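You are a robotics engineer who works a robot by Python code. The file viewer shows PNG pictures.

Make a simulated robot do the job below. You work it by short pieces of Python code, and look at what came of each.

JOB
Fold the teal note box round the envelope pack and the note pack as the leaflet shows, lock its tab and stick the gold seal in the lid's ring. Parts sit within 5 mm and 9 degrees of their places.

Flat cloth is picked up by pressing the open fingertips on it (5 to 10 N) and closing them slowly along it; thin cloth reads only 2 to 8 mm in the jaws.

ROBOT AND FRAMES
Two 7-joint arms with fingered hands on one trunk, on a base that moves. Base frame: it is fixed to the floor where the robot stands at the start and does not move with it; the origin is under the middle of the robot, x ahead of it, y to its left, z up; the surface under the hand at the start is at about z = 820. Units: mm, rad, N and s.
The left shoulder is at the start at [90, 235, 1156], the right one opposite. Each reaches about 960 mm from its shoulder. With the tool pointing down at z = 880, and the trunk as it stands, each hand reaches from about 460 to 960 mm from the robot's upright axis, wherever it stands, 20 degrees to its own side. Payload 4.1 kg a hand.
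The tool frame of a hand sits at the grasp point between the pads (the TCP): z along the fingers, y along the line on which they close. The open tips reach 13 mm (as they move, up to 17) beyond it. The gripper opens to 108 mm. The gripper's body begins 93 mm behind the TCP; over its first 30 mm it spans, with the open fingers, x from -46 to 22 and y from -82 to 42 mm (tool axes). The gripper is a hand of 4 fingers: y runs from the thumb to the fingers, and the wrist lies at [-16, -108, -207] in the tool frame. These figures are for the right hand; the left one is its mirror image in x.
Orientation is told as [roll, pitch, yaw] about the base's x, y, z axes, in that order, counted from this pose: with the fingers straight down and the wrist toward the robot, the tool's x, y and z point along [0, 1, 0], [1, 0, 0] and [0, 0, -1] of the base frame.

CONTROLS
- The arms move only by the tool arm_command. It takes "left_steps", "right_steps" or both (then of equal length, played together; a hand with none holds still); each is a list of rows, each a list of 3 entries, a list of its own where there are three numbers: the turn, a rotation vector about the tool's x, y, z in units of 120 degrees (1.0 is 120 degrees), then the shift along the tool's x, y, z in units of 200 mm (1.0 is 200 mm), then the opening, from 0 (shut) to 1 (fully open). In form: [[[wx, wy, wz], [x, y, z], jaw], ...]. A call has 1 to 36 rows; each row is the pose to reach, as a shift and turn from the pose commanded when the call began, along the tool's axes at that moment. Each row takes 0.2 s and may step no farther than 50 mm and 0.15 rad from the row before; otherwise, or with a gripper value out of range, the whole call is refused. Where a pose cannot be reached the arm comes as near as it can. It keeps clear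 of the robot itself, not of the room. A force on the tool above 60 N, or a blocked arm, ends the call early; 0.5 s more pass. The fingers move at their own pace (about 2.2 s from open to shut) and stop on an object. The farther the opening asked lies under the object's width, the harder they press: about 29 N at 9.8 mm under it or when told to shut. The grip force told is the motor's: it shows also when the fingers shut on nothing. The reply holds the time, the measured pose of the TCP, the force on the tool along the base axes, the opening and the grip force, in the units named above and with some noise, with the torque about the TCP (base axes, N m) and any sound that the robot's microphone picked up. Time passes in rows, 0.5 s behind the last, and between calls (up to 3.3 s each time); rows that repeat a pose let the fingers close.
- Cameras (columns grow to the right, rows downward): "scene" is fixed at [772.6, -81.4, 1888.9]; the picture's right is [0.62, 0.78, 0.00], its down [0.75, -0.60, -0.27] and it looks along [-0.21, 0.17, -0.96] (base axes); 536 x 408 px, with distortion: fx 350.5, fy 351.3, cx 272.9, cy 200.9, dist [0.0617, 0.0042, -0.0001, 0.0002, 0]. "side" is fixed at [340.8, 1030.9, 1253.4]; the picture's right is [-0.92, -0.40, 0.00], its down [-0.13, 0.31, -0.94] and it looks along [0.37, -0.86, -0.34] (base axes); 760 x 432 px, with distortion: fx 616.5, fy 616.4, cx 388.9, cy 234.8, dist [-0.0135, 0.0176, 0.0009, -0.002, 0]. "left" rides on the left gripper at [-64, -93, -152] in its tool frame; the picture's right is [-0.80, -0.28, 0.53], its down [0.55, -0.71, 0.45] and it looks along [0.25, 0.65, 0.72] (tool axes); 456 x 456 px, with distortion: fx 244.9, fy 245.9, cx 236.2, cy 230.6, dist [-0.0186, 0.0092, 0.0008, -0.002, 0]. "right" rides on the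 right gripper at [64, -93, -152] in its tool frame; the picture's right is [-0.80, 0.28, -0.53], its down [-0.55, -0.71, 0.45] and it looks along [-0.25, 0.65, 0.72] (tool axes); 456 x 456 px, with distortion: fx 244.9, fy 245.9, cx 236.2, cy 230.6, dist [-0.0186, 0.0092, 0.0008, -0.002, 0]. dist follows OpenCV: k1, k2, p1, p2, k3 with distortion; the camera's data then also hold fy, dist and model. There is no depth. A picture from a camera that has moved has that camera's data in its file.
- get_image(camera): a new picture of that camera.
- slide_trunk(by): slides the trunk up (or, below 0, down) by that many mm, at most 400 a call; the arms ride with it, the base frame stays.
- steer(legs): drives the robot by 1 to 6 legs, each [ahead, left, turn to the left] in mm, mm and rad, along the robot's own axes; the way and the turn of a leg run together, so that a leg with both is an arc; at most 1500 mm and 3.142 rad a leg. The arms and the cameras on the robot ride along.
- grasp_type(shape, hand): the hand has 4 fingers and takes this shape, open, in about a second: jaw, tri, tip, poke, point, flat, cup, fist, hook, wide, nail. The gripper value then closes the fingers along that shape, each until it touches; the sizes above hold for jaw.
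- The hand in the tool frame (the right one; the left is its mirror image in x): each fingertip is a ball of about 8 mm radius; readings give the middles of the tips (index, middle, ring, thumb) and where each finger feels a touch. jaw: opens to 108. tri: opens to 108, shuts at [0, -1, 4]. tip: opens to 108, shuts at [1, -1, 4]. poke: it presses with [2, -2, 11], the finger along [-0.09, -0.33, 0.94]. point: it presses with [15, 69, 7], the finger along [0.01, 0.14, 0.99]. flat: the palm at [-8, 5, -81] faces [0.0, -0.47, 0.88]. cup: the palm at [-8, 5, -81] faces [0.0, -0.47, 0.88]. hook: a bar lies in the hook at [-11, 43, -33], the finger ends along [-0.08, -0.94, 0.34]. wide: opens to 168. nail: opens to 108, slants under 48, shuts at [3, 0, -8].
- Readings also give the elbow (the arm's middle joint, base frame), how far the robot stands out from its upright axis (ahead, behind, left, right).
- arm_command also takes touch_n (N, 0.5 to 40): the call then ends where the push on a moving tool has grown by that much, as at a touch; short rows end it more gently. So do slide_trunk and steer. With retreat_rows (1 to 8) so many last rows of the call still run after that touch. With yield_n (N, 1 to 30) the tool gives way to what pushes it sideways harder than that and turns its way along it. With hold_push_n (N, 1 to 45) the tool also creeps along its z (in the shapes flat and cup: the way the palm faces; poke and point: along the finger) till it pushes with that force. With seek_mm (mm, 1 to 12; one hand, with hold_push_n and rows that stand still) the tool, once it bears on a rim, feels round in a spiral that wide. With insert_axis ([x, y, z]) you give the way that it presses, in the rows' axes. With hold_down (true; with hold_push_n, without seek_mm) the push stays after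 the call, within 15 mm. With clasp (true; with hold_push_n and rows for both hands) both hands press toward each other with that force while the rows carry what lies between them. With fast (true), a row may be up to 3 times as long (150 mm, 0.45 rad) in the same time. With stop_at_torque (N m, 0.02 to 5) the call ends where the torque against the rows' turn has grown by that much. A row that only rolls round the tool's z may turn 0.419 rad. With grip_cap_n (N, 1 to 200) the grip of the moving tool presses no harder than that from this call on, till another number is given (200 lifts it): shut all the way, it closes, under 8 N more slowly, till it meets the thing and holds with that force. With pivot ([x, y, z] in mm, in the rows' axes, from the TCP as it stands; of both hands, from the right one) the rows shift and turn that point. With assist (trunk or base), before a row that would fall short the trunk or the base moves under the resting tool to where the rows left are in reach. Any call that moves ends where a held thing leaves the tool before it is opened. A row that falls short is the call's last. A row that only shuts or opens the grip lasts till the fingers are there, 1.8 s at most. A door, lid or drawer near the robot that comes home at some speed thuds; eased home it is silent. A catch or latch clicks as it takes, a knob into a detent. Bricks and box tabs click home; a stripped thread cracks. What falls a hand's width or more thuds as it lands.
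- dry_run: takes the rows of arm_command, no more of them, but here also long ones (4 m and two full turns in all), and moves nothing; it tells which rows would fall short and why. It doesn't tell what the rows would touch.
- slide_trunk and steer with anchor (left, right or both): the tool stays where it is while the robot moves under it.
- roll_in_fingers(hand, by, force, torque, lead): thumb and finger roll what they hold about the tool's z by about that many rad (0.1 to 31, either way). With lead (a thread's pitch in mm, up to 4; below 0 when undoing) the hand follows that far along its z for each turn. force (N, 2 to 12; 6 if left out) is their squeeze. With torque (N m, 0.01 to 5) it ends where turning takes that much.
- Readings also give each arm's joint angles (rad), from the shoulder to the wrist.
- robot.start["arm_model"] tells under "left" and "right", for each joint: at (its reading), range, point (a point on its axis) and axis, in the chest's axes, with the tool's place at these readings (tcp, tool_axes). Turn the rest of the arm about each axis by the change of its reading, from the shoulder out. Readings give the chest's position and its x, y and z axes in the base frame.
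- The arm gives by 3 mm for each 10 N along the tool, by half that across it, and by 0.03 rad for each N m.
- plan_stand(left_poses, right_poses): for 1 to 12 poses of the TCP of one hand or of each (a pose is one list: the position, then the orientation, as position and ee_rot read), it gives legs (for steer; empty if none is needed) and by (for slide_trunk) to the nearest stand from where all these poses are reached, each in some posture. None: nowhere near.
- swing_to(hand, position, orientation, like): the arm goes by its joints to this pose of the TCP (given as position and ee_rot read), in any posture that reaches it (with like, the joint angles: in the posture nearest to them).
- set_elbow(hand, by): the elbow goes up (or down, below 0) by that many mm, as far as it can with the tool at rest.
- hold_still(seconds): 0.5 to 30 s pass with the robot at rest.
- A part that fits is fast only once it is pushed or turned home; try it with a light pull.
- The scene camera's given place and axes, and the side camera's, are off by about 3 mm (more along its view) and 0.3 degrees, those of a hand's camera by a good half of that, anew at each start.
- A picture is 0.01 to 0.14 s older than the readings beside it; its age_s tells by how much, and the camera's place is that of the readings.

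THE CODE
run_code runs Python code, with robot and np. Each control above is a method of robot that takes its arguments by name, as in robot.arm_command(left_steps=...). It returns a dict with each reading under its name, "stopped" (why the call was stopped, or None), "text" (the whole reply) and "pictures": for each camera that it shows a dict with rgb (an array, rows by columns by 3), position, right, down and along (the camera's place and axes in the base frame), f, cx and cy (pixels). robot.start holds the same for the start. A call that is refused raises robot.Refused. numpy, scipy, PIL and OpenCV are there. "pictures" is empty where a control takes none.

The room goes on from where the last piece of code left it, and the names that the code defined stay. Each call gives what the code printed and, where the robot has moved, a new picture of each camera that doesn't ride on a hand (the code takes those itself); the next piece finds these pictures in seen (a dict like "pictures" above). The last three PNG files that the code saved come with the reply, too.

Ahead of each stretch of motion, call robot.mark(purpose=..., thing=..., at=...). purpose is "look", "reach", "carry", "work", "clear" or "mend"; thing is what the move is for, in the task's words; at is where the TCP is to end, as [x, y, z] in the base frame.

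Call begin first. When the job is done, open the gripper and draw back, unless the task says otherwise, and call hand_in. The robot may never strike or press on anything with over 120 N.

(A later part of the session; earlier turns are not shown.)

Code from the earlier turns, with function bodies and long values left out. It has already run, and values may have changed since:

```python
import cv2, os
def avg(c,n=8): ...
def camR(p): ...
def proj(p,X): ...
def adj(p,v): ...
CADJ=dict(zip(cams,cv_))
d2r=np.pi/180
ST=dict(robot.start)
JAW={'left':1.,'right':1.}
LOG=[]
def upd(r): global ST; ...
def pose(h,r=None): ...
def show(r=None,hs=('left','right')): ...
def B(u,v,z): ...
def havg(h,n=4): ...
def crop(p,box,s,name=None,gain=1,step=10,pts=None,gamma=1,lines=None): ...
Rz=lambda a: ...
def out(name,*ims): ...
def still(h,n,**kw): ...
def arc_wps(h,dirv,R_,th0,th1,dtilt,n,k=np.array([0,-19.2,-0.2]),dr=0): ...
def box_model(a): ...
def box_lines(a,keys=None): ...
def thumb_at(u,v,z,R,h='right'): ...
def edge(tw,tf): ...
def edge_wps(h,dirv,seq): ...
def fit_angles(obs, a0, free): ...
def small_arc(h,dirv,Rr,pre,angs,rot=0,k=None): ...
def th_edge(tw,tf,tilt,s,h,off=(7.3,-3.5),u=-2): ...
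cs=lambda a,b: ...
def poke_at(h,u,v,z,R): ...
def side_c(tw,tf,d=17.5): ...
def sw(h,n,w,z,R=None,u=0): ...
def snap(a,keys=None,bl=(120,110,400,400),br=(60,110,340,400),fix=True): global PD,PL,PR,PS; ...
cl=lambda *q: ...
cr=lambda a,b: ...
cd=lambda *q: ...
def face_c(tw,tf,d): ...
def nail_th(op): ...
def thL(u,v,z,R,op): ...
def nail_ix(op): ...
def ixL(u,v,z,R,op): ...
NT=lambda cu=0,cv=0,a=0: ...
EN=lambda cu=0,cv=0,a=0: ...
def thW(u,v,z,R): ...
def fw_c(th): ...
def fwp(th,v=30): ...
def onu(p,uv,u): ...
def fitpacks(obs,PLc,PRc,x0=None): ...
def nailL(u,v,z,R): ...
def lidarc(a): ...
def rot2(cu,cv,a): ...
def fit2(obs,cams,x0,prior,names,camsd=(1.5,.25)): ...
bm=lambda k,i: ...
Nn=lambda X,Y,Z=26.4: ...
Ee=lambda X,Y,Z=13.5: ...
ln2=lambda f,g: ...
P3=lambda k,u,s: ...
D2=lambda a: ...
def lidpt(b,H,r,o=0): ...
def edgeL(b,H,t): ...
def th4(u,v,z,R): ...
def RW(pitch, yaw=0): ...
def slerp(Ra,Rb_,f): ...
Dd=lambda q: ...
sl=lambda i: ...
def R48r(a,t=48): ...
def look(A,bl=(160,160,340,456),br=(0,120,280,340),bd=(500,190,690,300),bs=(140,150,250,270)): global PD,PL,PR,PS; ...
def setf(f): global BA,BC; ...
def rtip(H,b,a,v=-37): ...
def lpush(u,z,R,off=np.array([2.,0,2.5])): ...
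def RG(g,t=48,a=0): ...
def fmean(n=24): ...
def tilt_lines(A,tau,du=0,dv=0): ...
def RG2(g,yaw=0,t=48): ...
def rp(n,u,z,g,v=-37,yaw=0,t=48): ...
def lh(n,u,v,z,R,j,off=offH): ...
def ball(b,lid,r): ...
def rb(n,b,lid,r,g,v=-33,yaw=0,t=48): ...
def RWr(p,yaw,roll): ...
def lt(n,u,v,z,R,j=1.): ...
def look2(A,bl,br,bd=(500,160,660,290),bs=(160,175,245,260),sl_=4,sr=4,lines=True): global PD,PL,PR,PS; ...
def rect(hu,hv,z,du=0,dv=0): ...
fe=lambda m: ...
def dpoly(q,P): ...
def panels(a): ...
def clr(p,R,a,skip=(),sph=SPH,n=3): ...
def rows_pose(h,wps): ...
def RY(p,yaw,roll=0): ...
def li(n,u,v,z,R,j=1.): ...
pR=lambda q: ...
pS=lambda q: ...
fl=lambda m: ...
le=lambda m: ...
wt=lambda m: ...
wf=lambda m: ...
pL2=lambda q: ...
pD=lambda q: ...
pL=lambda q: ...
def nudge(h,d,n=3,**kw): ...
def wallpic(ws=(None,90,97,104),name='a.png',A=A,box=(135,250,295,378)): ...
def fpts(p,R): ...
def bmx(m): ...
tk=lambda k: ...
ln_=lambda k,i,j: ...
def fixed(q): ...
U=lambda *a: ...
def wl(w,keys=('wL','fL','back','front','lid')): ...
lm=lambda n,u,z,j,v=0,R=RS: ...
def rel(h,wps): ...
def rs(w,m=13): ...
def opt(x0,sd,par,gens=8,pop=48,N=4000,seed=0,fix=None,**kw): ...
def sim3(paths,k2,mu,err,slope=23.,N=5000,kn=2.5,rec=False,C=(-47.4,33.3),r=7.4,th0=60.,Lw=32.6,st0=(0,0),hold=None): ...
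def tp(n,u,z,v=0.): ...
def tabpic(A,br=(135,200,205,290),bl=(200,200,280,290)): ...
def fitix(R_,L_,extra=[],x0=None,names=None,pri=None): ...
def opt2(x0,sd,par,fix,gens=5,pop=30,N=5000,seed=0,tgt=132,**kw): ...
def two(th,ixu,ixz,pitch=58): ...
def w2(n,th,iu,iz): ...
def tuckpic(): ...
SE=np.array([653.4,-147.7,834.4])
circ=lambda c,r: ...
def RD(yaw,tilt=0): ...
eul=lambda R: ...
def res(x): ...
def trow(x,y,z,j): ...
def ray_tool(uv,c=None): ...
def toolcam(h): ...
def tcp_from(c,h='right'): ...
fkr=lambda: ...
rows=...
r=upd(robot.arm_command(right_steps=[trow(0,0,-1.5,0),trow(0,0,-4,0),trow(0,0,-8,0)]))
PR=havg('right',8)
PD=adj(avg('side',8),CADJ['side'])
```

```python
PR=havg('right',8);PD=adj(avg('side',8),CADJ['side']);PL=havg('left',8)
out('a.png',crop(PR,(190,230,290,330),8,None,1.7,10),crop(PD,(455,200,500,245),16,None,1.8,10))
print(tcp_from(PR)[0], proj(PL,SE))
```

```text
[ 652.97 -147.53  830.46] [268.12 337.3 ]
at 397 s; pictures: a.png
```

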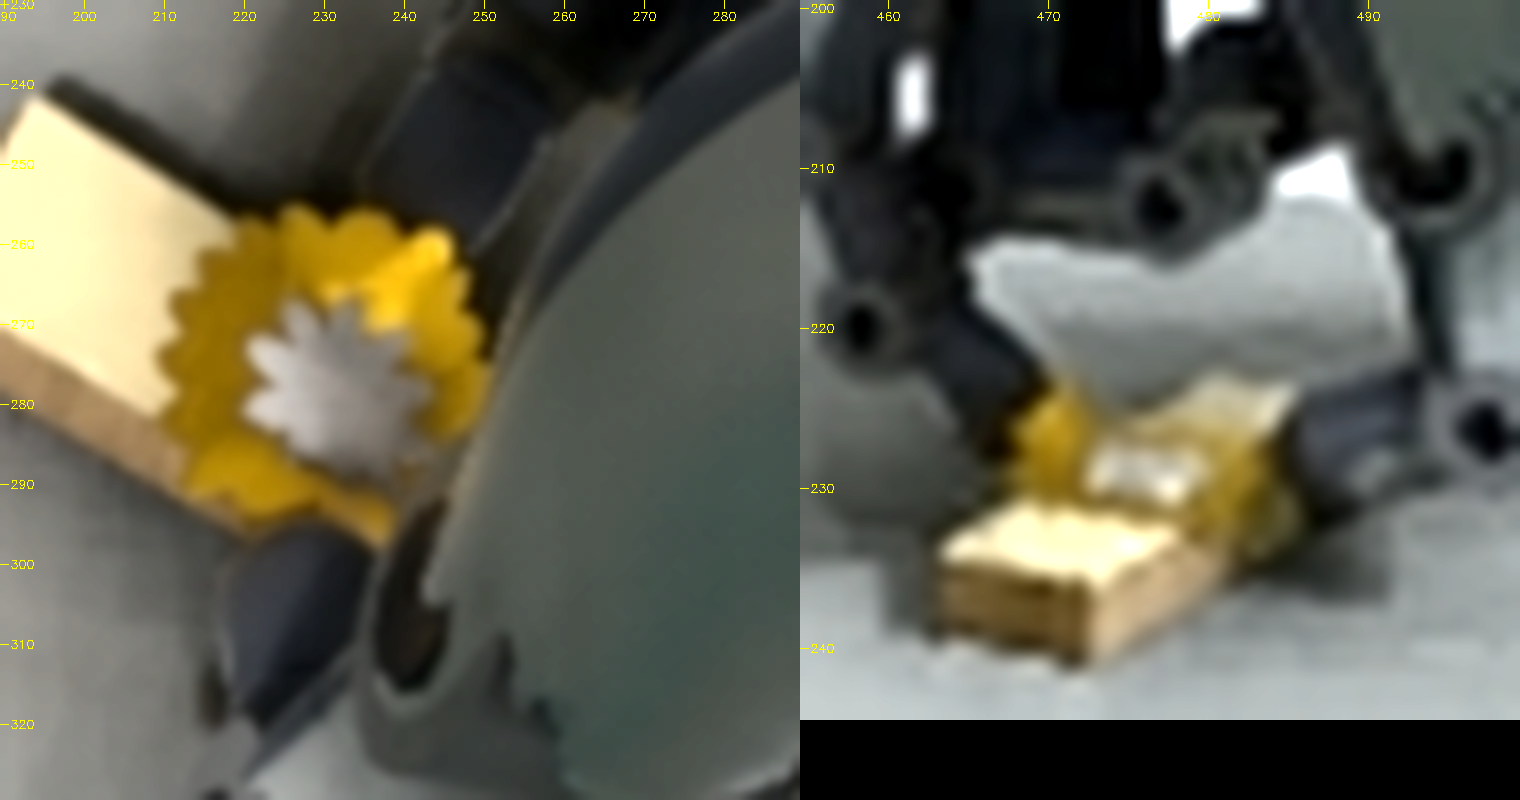

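```python
J=.265
r=upd(robot.arm_command(right_steps=[trow(0,0,0,J),trow(0,0,-1.5,J),trow(0,0,-4,J),trow(0,0,-7,J),trow(0,0,-10,J)],grip_cap_n=3)); JAW['right']=J; show(r,['right']); print(fkr())
PR=havg('right',8);PD=adj(avg('side',8),CADJ['side'])
out('a.png',crop(PR,(190,230,290,330),8,None,1.7,10),crop(PD,(455,200,500,245),16,None,1.8,10))
```

```text
t 398.8 stopped: stopped in row 5 (right hand): the held thing left the tool; the commanded pose is now the measured one
right [ 652.7 -147.2  842.5] [ -0.23   0.   -10.49] F [0.3, 0.4, 0.1] T [-0.03, 0.0, 0.0] open 28.9 grip 0.0 nail
   tips [[1.6, 21.8, -7.4], [-8.8, -3.5, -51.1], [-26.9, -7.4, -59.7], [0.3, -22.0, -9.1]] q [1.223, 0.072, -0.653, 0.66, 0.382, -1.114, 0.726] elb [206.5, -212.9, 1031.0]
  > right joints allow a turn about the tool's z of: [0.349, -0.698]
  > stopped in row 5 (right hand): the held thing left the tool; the commanded pose is now the measured one
[ 648.8 -146.8  845.7]
at 399 s; pictures: scene, side, a.png
```

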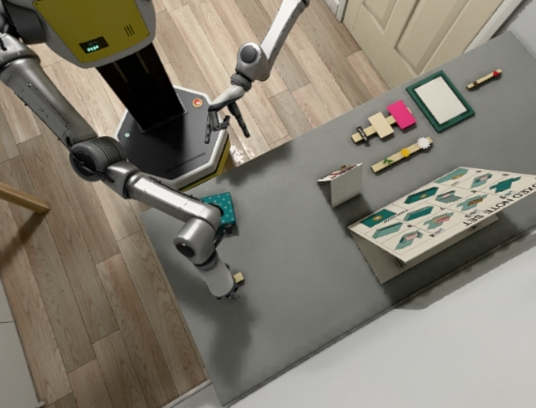

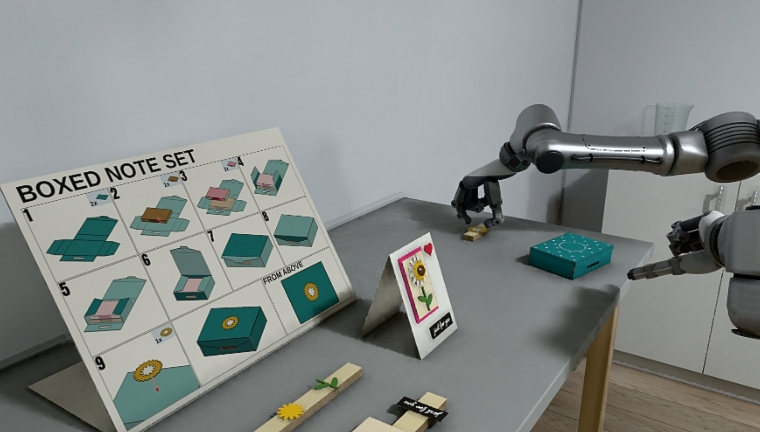

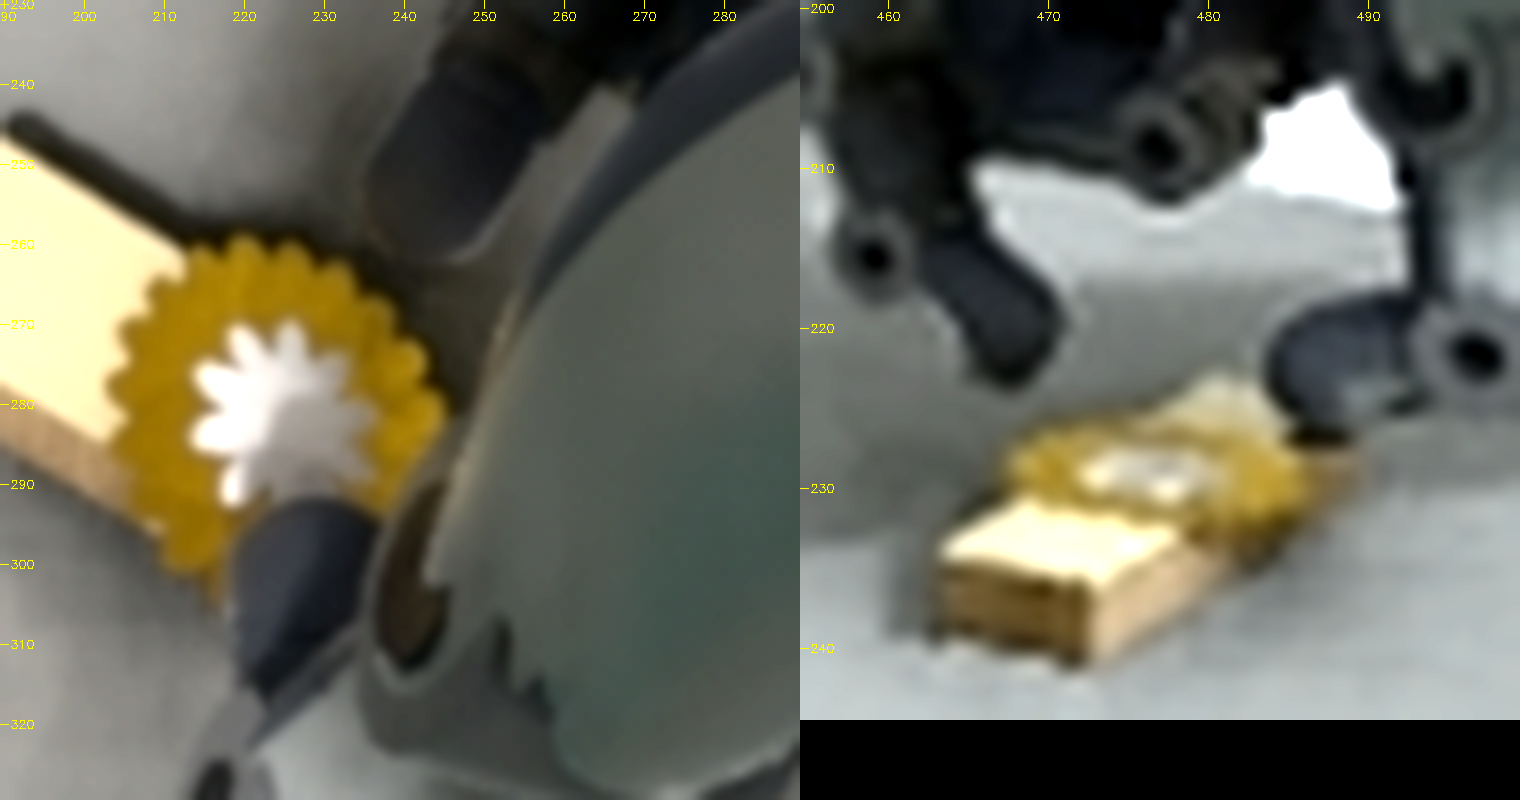

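```python
PR=havg('right',4)
PD=adj(avg('side',4),CADJ['side'])
PS=adj(avg('scene',4),CADJ['scene'])
from PIL import Image
Image.fromarray(np.clip(PR['rgb'],0,255).astype(np.uint8)).resize((912,912),Image.LANCZOS).save('a.png')
Image.fromarray(np.clip(PS['rgb'],0,255).astype(np.uint8)).resize((1072,816),Image.LANCZOS).save('b.png')
Image.fromarray(np.clip(PD['rgb'],0,255).astype(np.uint8)).resize((1520,864),Image.LANCZOS).save('c.png')
print(fkr())
```

```text
[ 648.8 -146.8  845.7]
at 399 s; pictures: a.png, b.png, c.png
```

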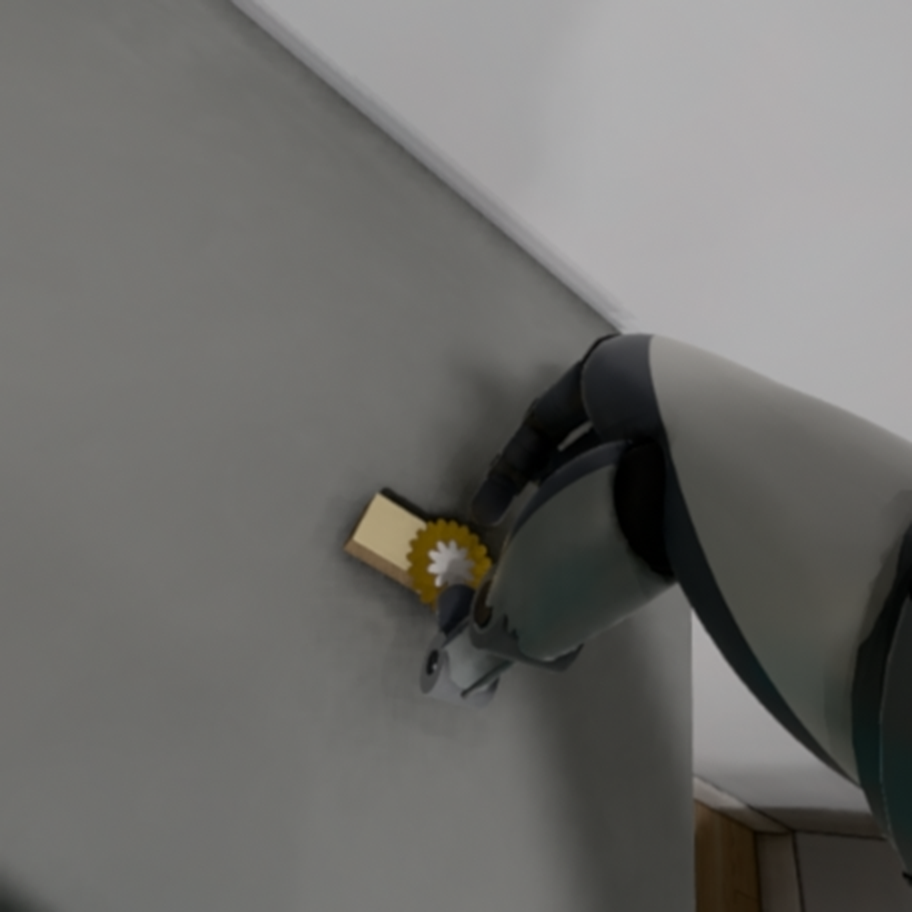

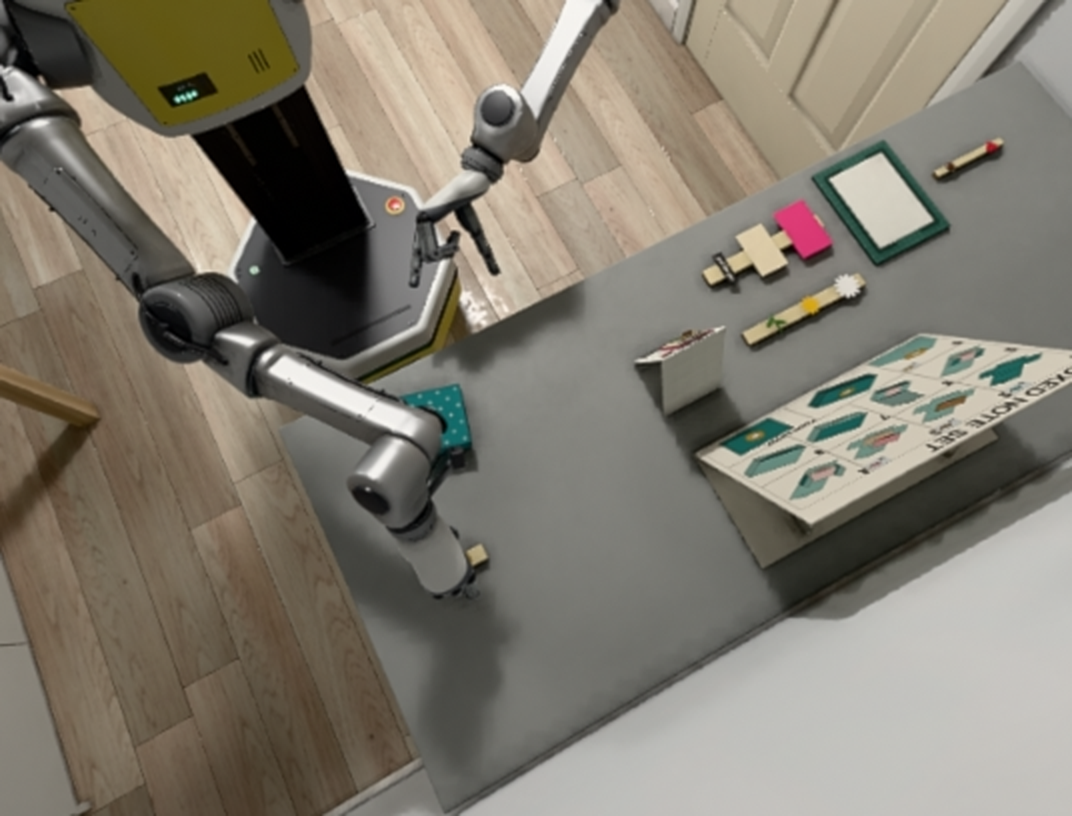

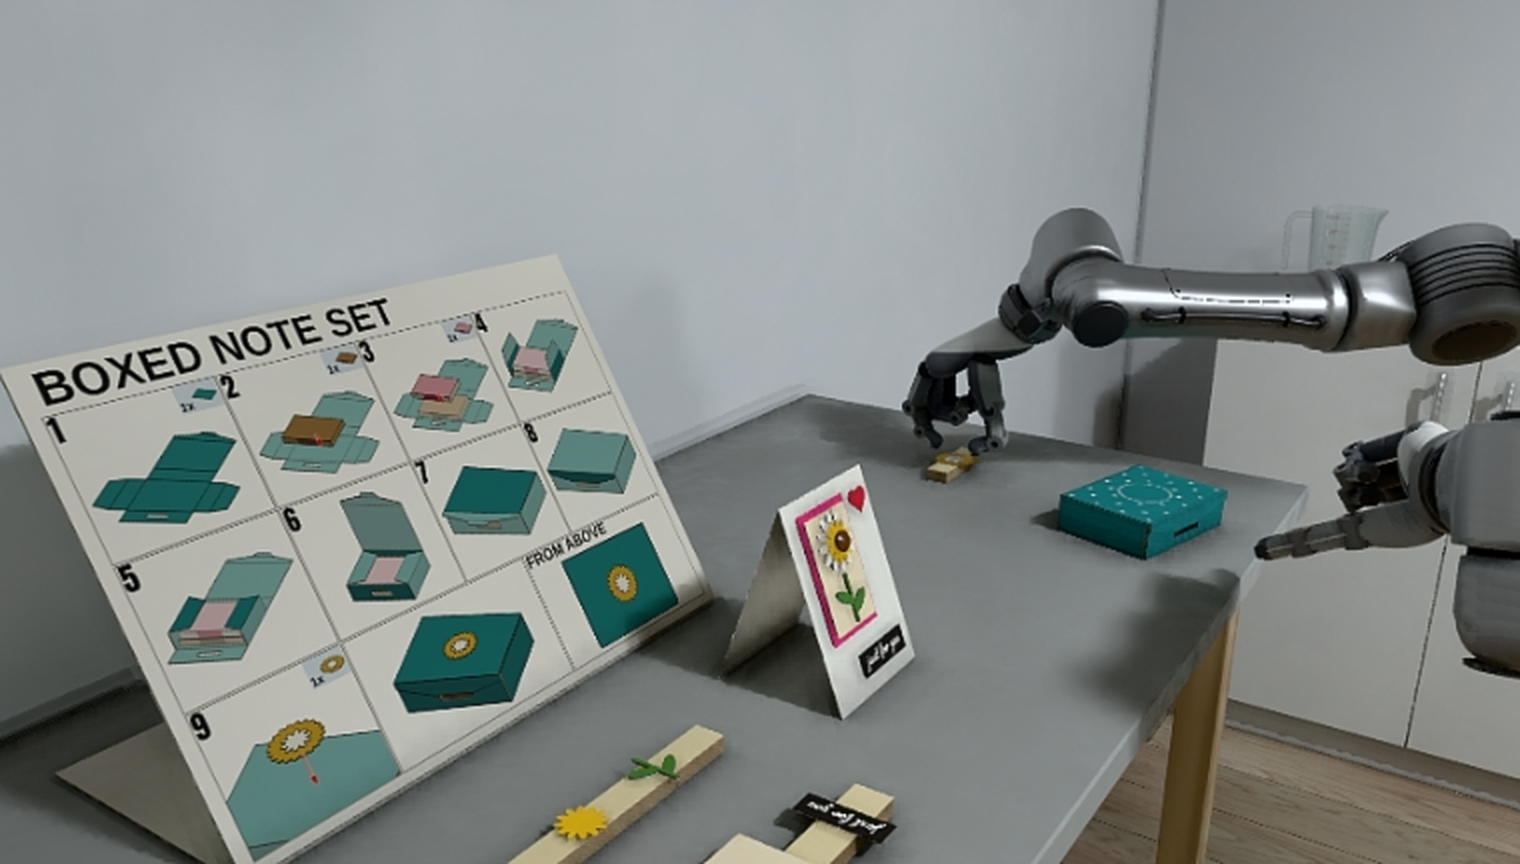

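```python
import os,glob,time
fs=sorted(glob.glob('*.png'),key=os.path.getmtime)
for f in fs[-20:]: print(f,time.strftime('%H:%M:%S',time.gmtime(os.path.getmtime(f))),Image.open(f).size)
print(os.getcwd(), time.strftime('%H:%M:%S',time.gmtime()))
for e in LOG[-10:]: print(e['time_s'],list(e.get('pictures',{}).keys()))
```

```text
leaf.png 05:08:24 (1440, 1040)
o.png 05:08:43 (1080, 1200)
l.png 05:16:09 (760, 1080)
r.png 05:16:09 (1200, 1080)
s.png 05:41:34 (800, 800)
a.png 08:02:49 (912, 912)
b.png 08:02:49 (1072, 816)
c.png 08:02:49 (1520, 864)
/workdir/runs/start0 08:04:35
382.1 []
384.8 []
386.1 []
390.1 []
391.2 []
392.1 []
393.2 []
395.8 []
396.9 []
398.8 []
at 399 s; pictures: none, as the robot has not moved
```

```python
r=upd(robot.hold_still(1.0)); print('base',r['right_mean force'],r['right_torque'])
KEEP={}
def snap(tag):
    global PR,PD
    PR=havg('right',5); PD=adj(avg('side',6),CADJ['side'])
    KEEP[tag]=(PR,PD,fkr(),ST['right_fingertips'])
    out('z_%s.png'%tag,crop(PR,(185,235,275,325),9,None,1.3,10),crop(PD,(455,205,505,250),18,None,1.3,10))
def brief(r):
    print(r['time_s'],'fk',fkr(),'F',r['right_ft_force'],r.get('right_mean force'),'op',r['right_opening'],'g',r['right_grip_force'],'tips',r['right_fingertips'][0],r['right_fingertips'][3],'touch',r.get('right_touch'),'|',r['stopped'])
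snap('0')
robot.mark(purpose='mend',thing='gold seal',at=[652.5,-147,821])
rows=[trow(0,0,z,0.42) for z in (1,3,6,11,16,20,21,21)]+[trow(0,0,21,0.265)]*4
r=upd(robot.arm_command(right_steps=rows,grip_cap_n=3)); JAW['right']=0.265; brief(r)
snap('1')
```

```text
Traceback (most recent call last):
  File "code252", line 1, in <module>
    r=upd(robot.hold_still(1.0)); print('base',r['right_mean force'],r['right_torque'])
          ~~~~~~~~~~~~~~~~^^^^^
TypeError: Robot.__getattr__.<locals>.call() takes 0 positional arguments but 1 was given
at 399 s; pictures: none, as the robot has not moved
```

```python
KEEP={}
def snap(tag):
    global PR,PD
    PR=havg('right',5); PD=adj(avg('side',6),CADJ['side'])
    KEEP[tag]=(PR,PD,fkr(),ST['right_fingertips'])
    out('z_%s.png'%tag,crop(PR,(185,235,275,325),9,None,1.3,10),crop(PD,(455,205,505,250),18,None,1.3,10))
def brief(r):
    print(r['time_s'],'fk',fkr(),'F',r['right_ft_force'],r.get('right_mean force'),'op',r['right_opening'],'g',r['right_grip_force'],'tips',r['right_fingertips'][0],r['right_fingertips'][3],'touch',r.get('right_touch'),'|',r['stopped'])
snap('0')
robot.mark(purpose='mend',thing='gold seal',at=[652.5,-147,821])
rows=[trow(0,0,z,0.42) for z in (1,3,6,11,16,20,21,21)]+[trow(0,0,21,0.265)]*4
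r=upd(robot.arm_command(right_steps=rows,grip_cap_n=3)); JAW['right']=0.265; brief(r)
snap('1')
```

```text
401.7 fk [ 649.5 -147.   824.4] F [-0.9, 0.2, 1.3] [0.12, 0.1, 0.79] op 28.7 g 2.8 tips [0.6, 20.8, -7.8] [0.3, -22.0, -9.1] touch None | None
at 402 s; pictures: scene, side, z_0.png, z_1.png
```

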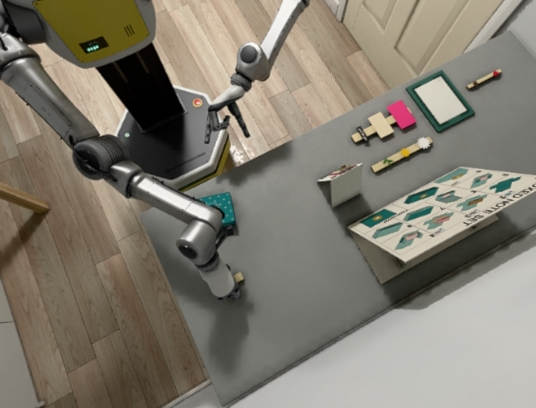

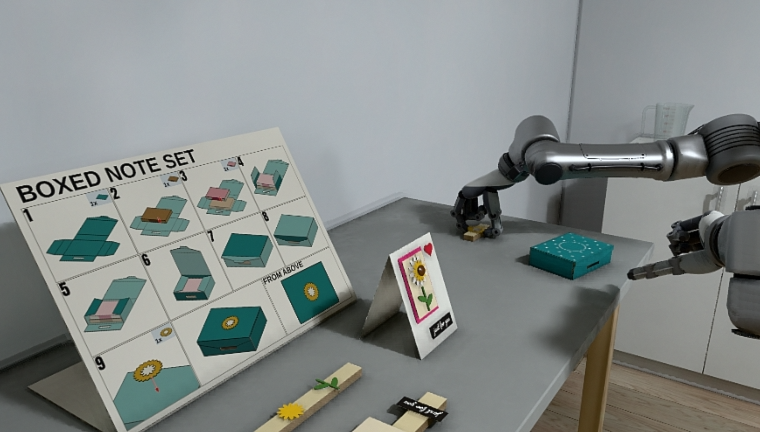

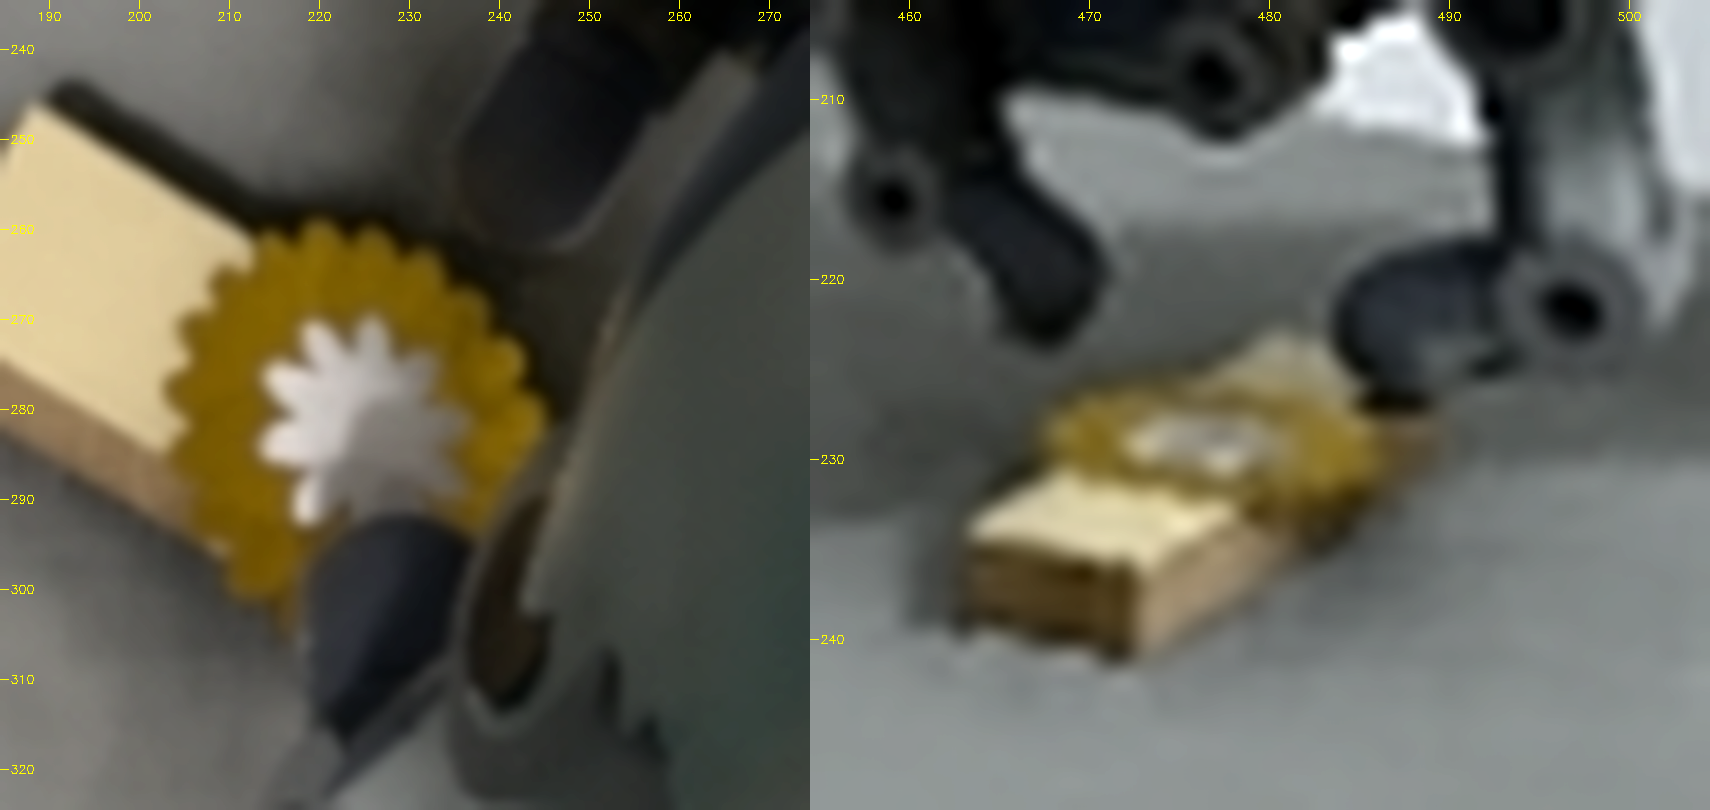

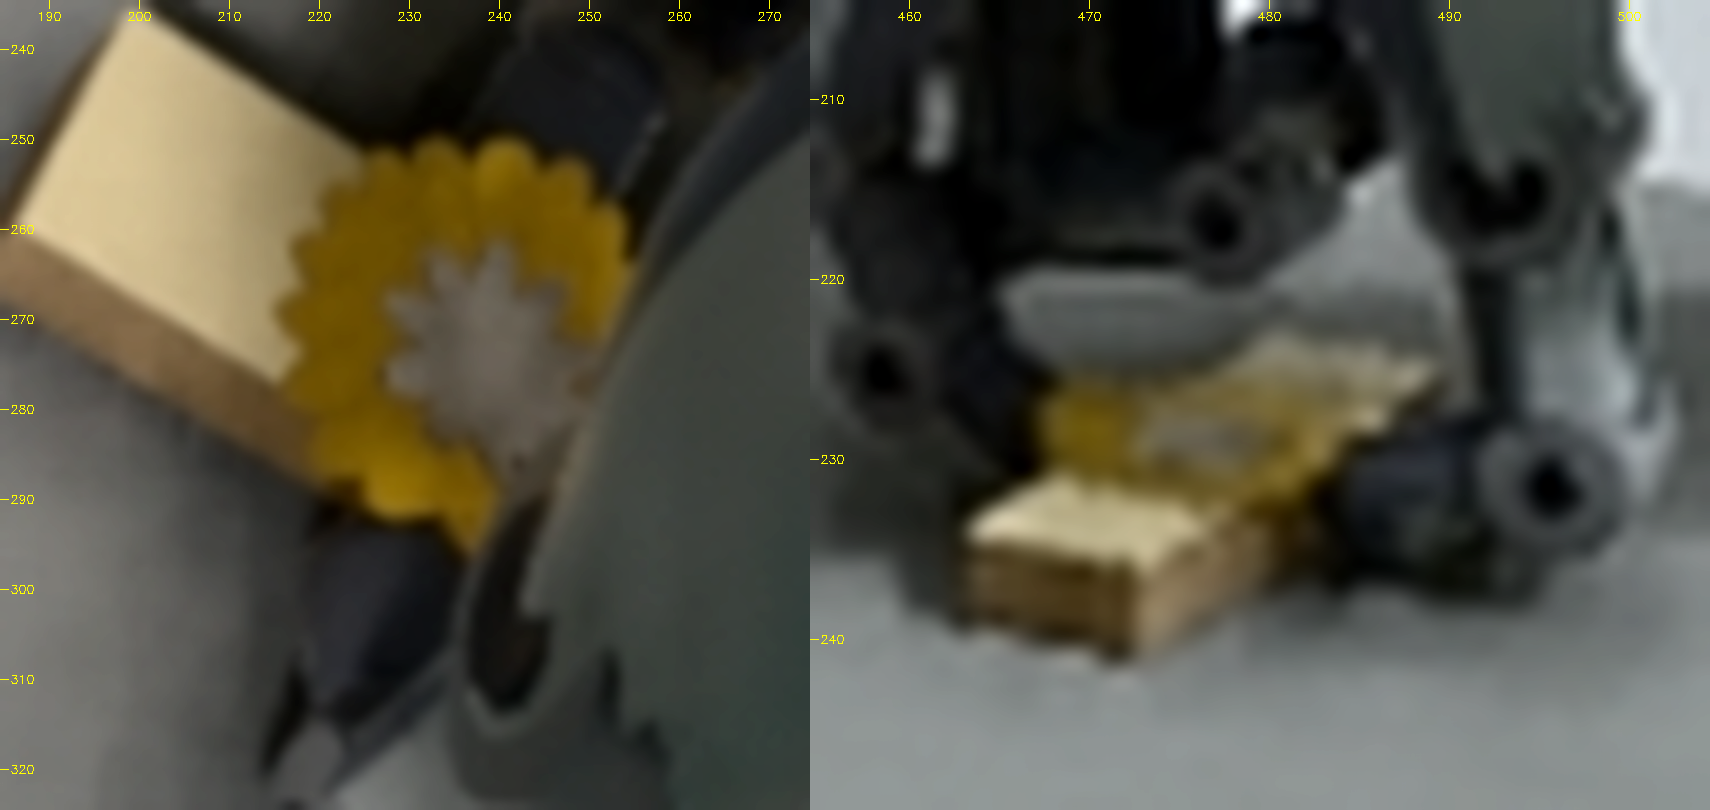

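```python
PR=havg('right',16); KEEP['1']=(PR,)+KEEP['1'][1:]
def rect(P,c,half=32,s=12,yaw=-10.5,z=None,gain=1.4):
    n=int(2*half*s); g=(np.arange(n)+.5)/s-half
    a=np.array([np.cos(yaw*d2r),np.sin(yaw*d2r),0]); b=np.array([-a[1],a[0],0])
    V,U=np.meshgrid(-g,-g,indexing='xy')
    pts=np.array(c)[None,None,:]+U[...,None]*a+V[...,None]*b
    q=(pts.reshape(-1,3)-P['position'])@camR(P).T
    uv,_=cv2.projectPoints(q,np.zeros(3),np.zeros(3),np.array([[P['f'],0,P['cx']],[0,P.get('fy',P['f']),P['cy']],[0,0,1.]]),np.array(P.get('dist',[0]*5),float))
    uv=uv.reshape(n,n,2).astype(np.float32)
    im=cv2.remap(P['rgb'].astype(np.float32),uv[...,0],uv[...,1],cv2.INTER_LANCZOS4)
    im=np.clip(im*gain,0,255).astype(np.uint8).copy()
    for t in range(-30,31,10):
        k=int((half-t)*s); cv2.line(im,(k,0),(k,10),(255,255,0),1); cv2.putText(im,str(t),(k-8,22),0,0.4,(255,255,0),1); cv2.line(im,(0,k),(10,k),(255,255,0),1); cv2.putText(im,str(t),(12,k+4),0,0.4,(255,255,0),1)
    return im
out('a.png',rect(KEEP['0'][0],(652.3,-146.2,834.9)),rect(KEEP['1'][0],(652.3,-146.2,834.9)))
out('b.png',crop(PR,(208,242,262,302),16,None,2.0,10,gamma=1.3))
```

```text
at 402 s; pictures: a.png, b.png
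```

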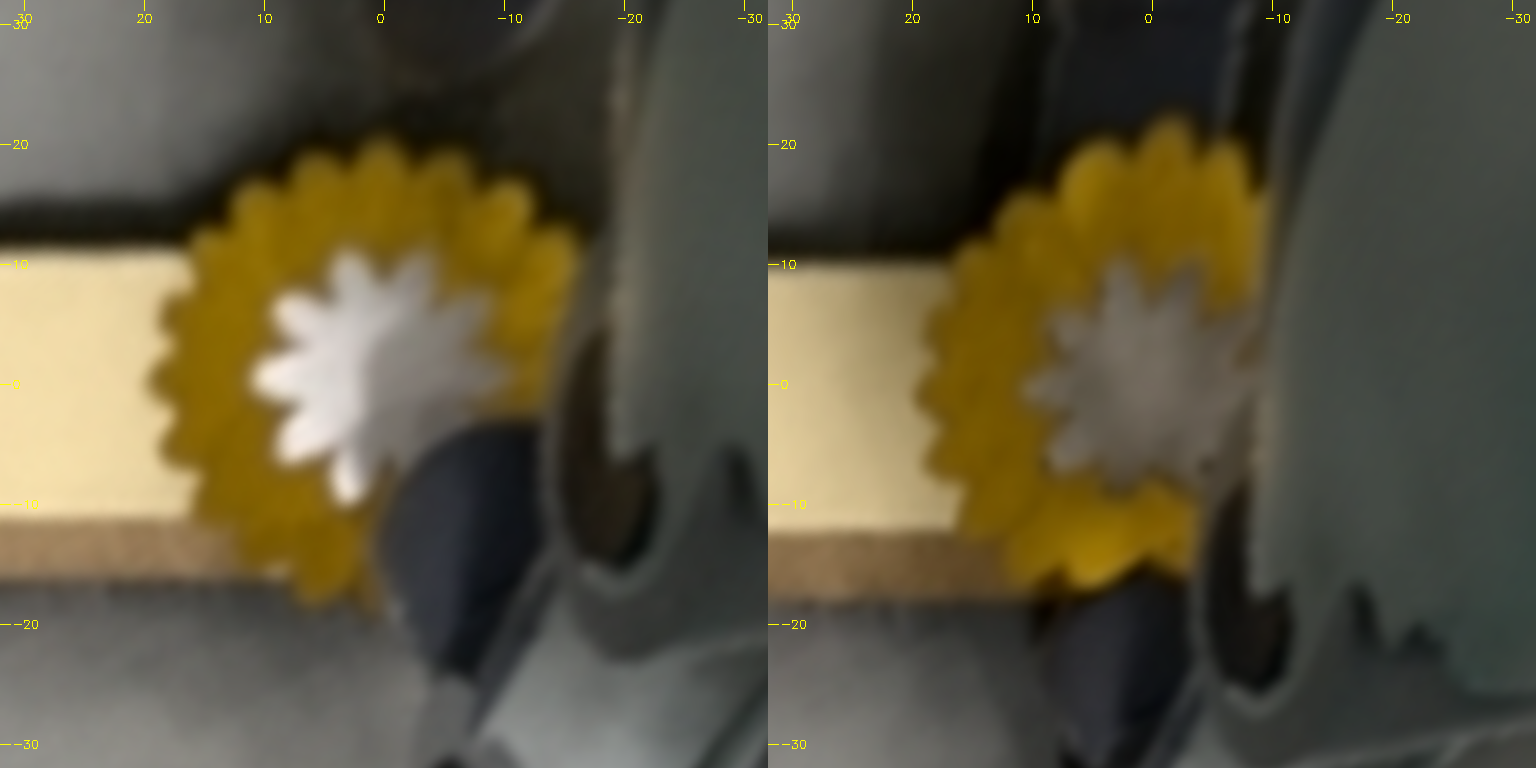

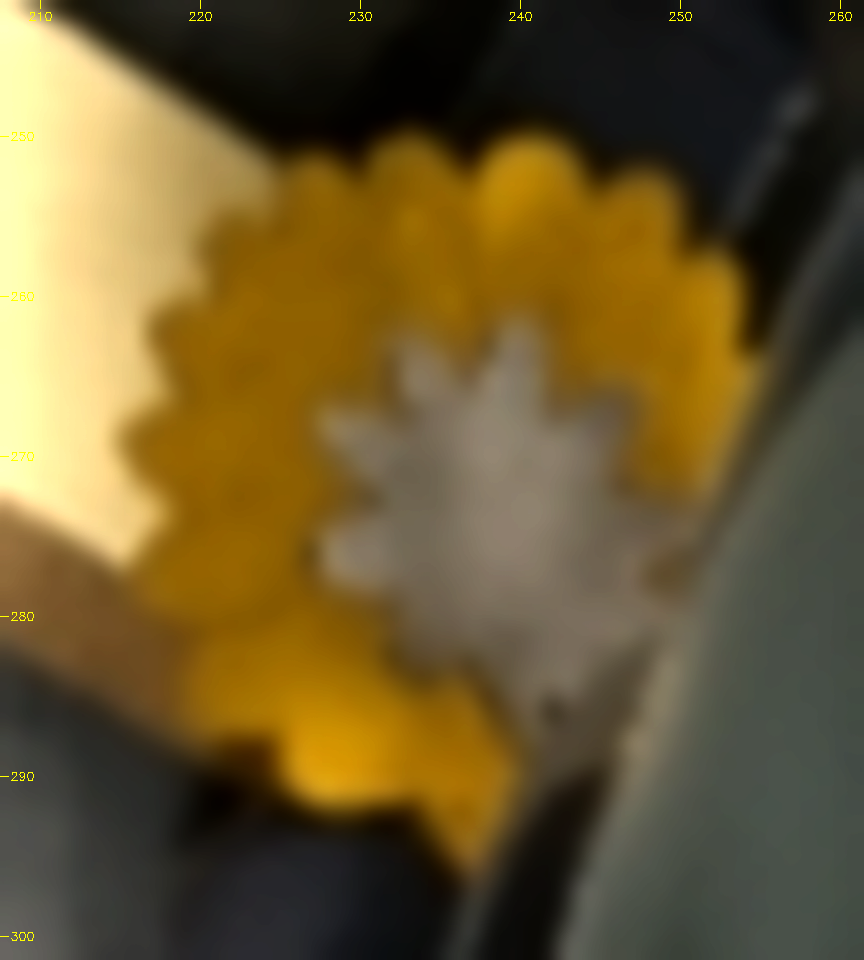

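```python
r=upd(robot.hold_still(seconds=2.0)); brief(r)
robot.mark(purpose='carry',thing='gold seal',at=[652.5,-147,826])
rows=[trow(0,0,-2,0.24),trow(0,0,-4,0.225),trow(0,0,-5.5,0.225)]+[trow(0,0,-5.5,0.225)]*5
r=upd(robot.arm_command(right_steps=rows,grip_cap_n=3)); JAW['right']=0.225; brief(r)
snap('2')
out('a.png',rect(KEEP['1'][0],(652.3,-146.2,834.9)),rect(KEEP['2'][0],(652.3,-146.2,834.9)))
```

```text
403.7 fk [ 650.6 -146.4  825.9] F [0.3, 0.1, -0.5] [0.03, -0.08, 0.12] op 28.8 g 0.1 tips [2.6, 20.9, -8.1] [0.3, -22.0, -9.1] touch None | None
405.7 fk [ 649.7 -144.7  831. ] F [0.1, 0.9, 0.7] [-0.19, 0.03, 0.11] op 19.9 g 1.0 tips [1.7, 18.4, -7.0] [-0.3, -19.3, -9.3] touch [None, None, None, [0.9, -11.8, -8.3]] | None
at 406 s; pictures: scene, side, z_2.png, a.png
```

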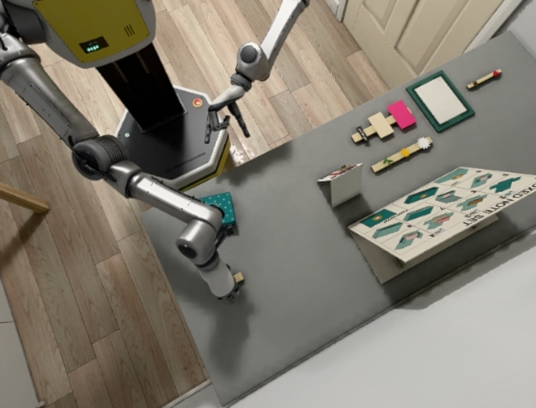

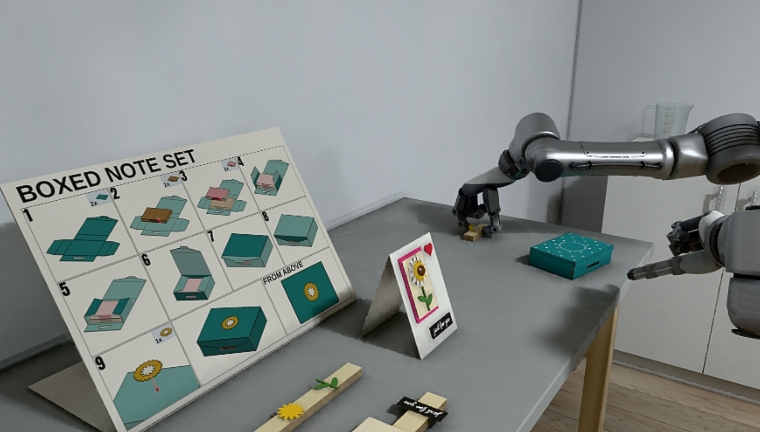

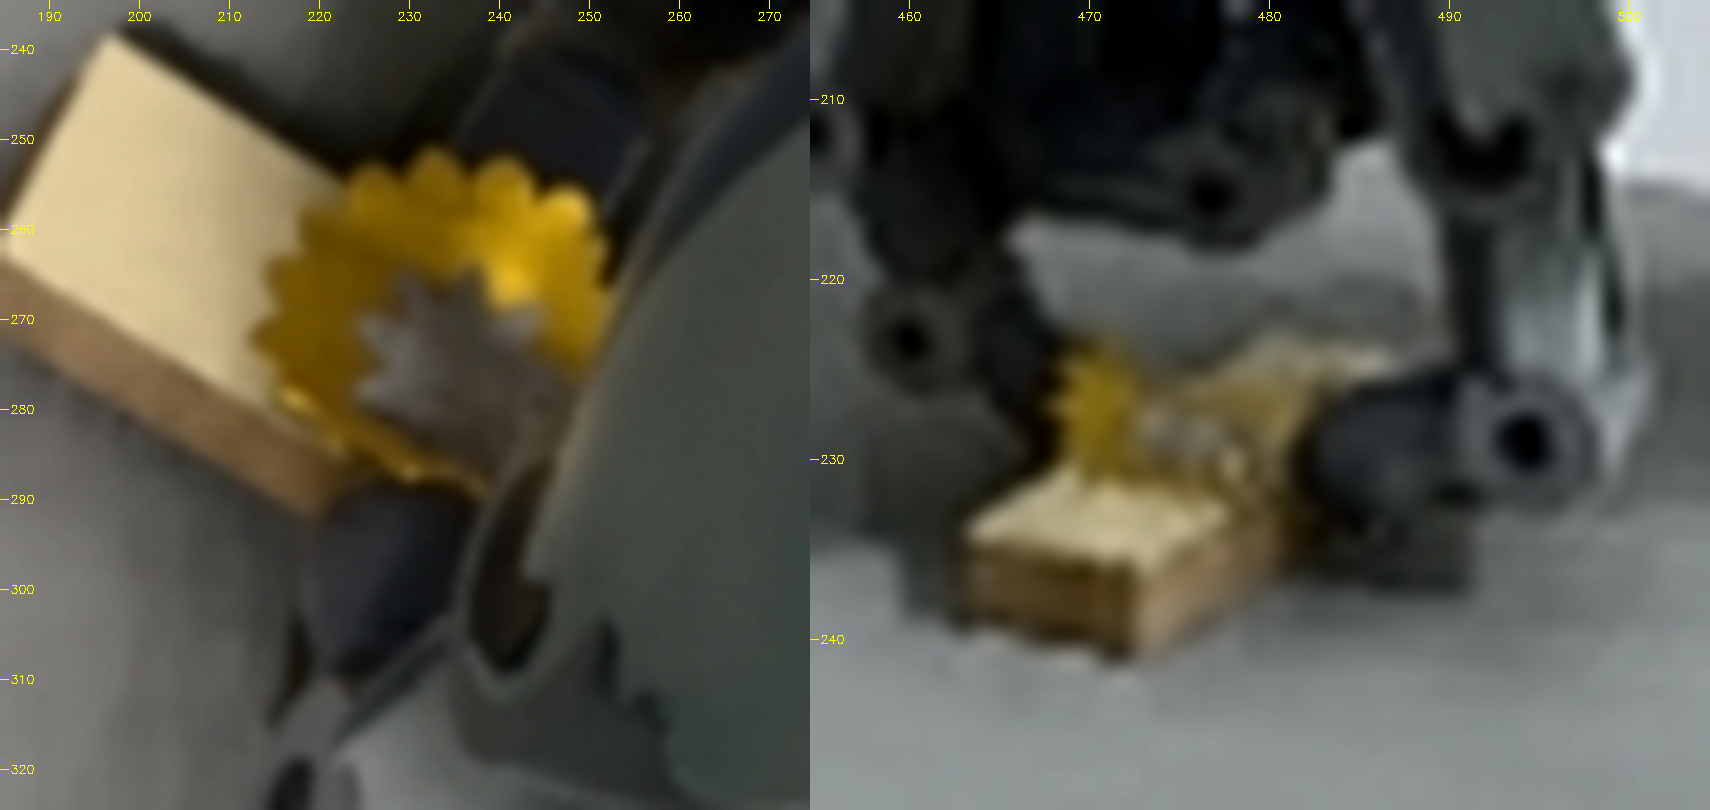

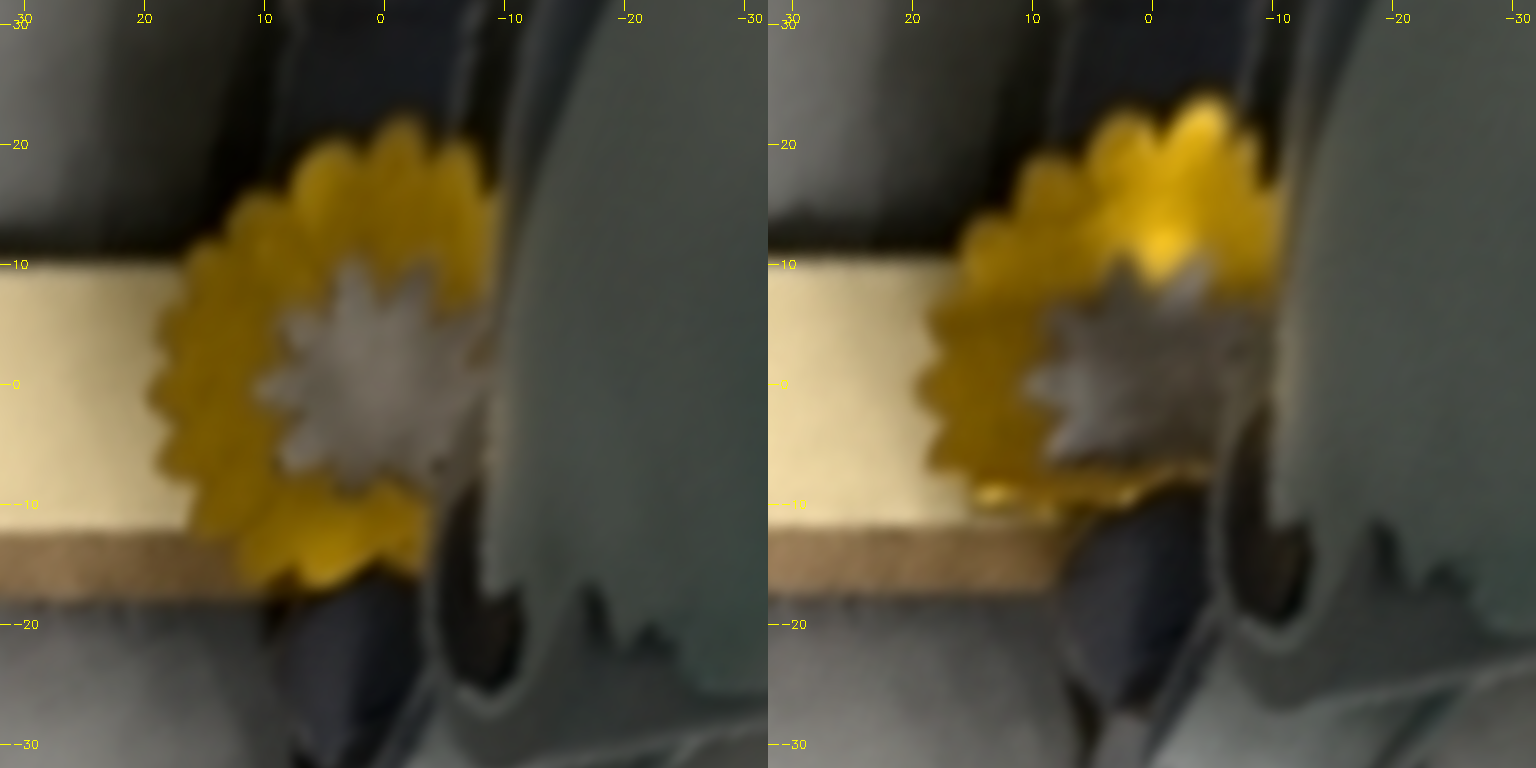

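```python
rows=[trow(0,-0.8,0,0.17)]*4+[trow(0,-0.8,-z,0.165) for z in (1,2,3,4,5,5.5)]+[trow(0,-0.8,-5.5,0.165)]*5
r=upd(robot.arm_command(right_steps=rows,grip_cap_n=3)); JAW['right']=0.165; brief(r)
snap('3')
out('a.png',rect(KEEP['2'][0],(652.3,-146.2,834.9)),rect(KEEP['3'][0],(652.3,-146.2,834.9)))
```

```text
408.9 fk [ 647.3 -146.6  835.9] F [0.4, -0.4, 0.0] [-0.03, 0.15, -0.16] op 17.5 g 0.0 tips [2.2, 16.0, -8.6] [0.6, -16.1, -9.3] touch None | None
at 409 s; pictures: scene, side, z_3.png, a.png
```

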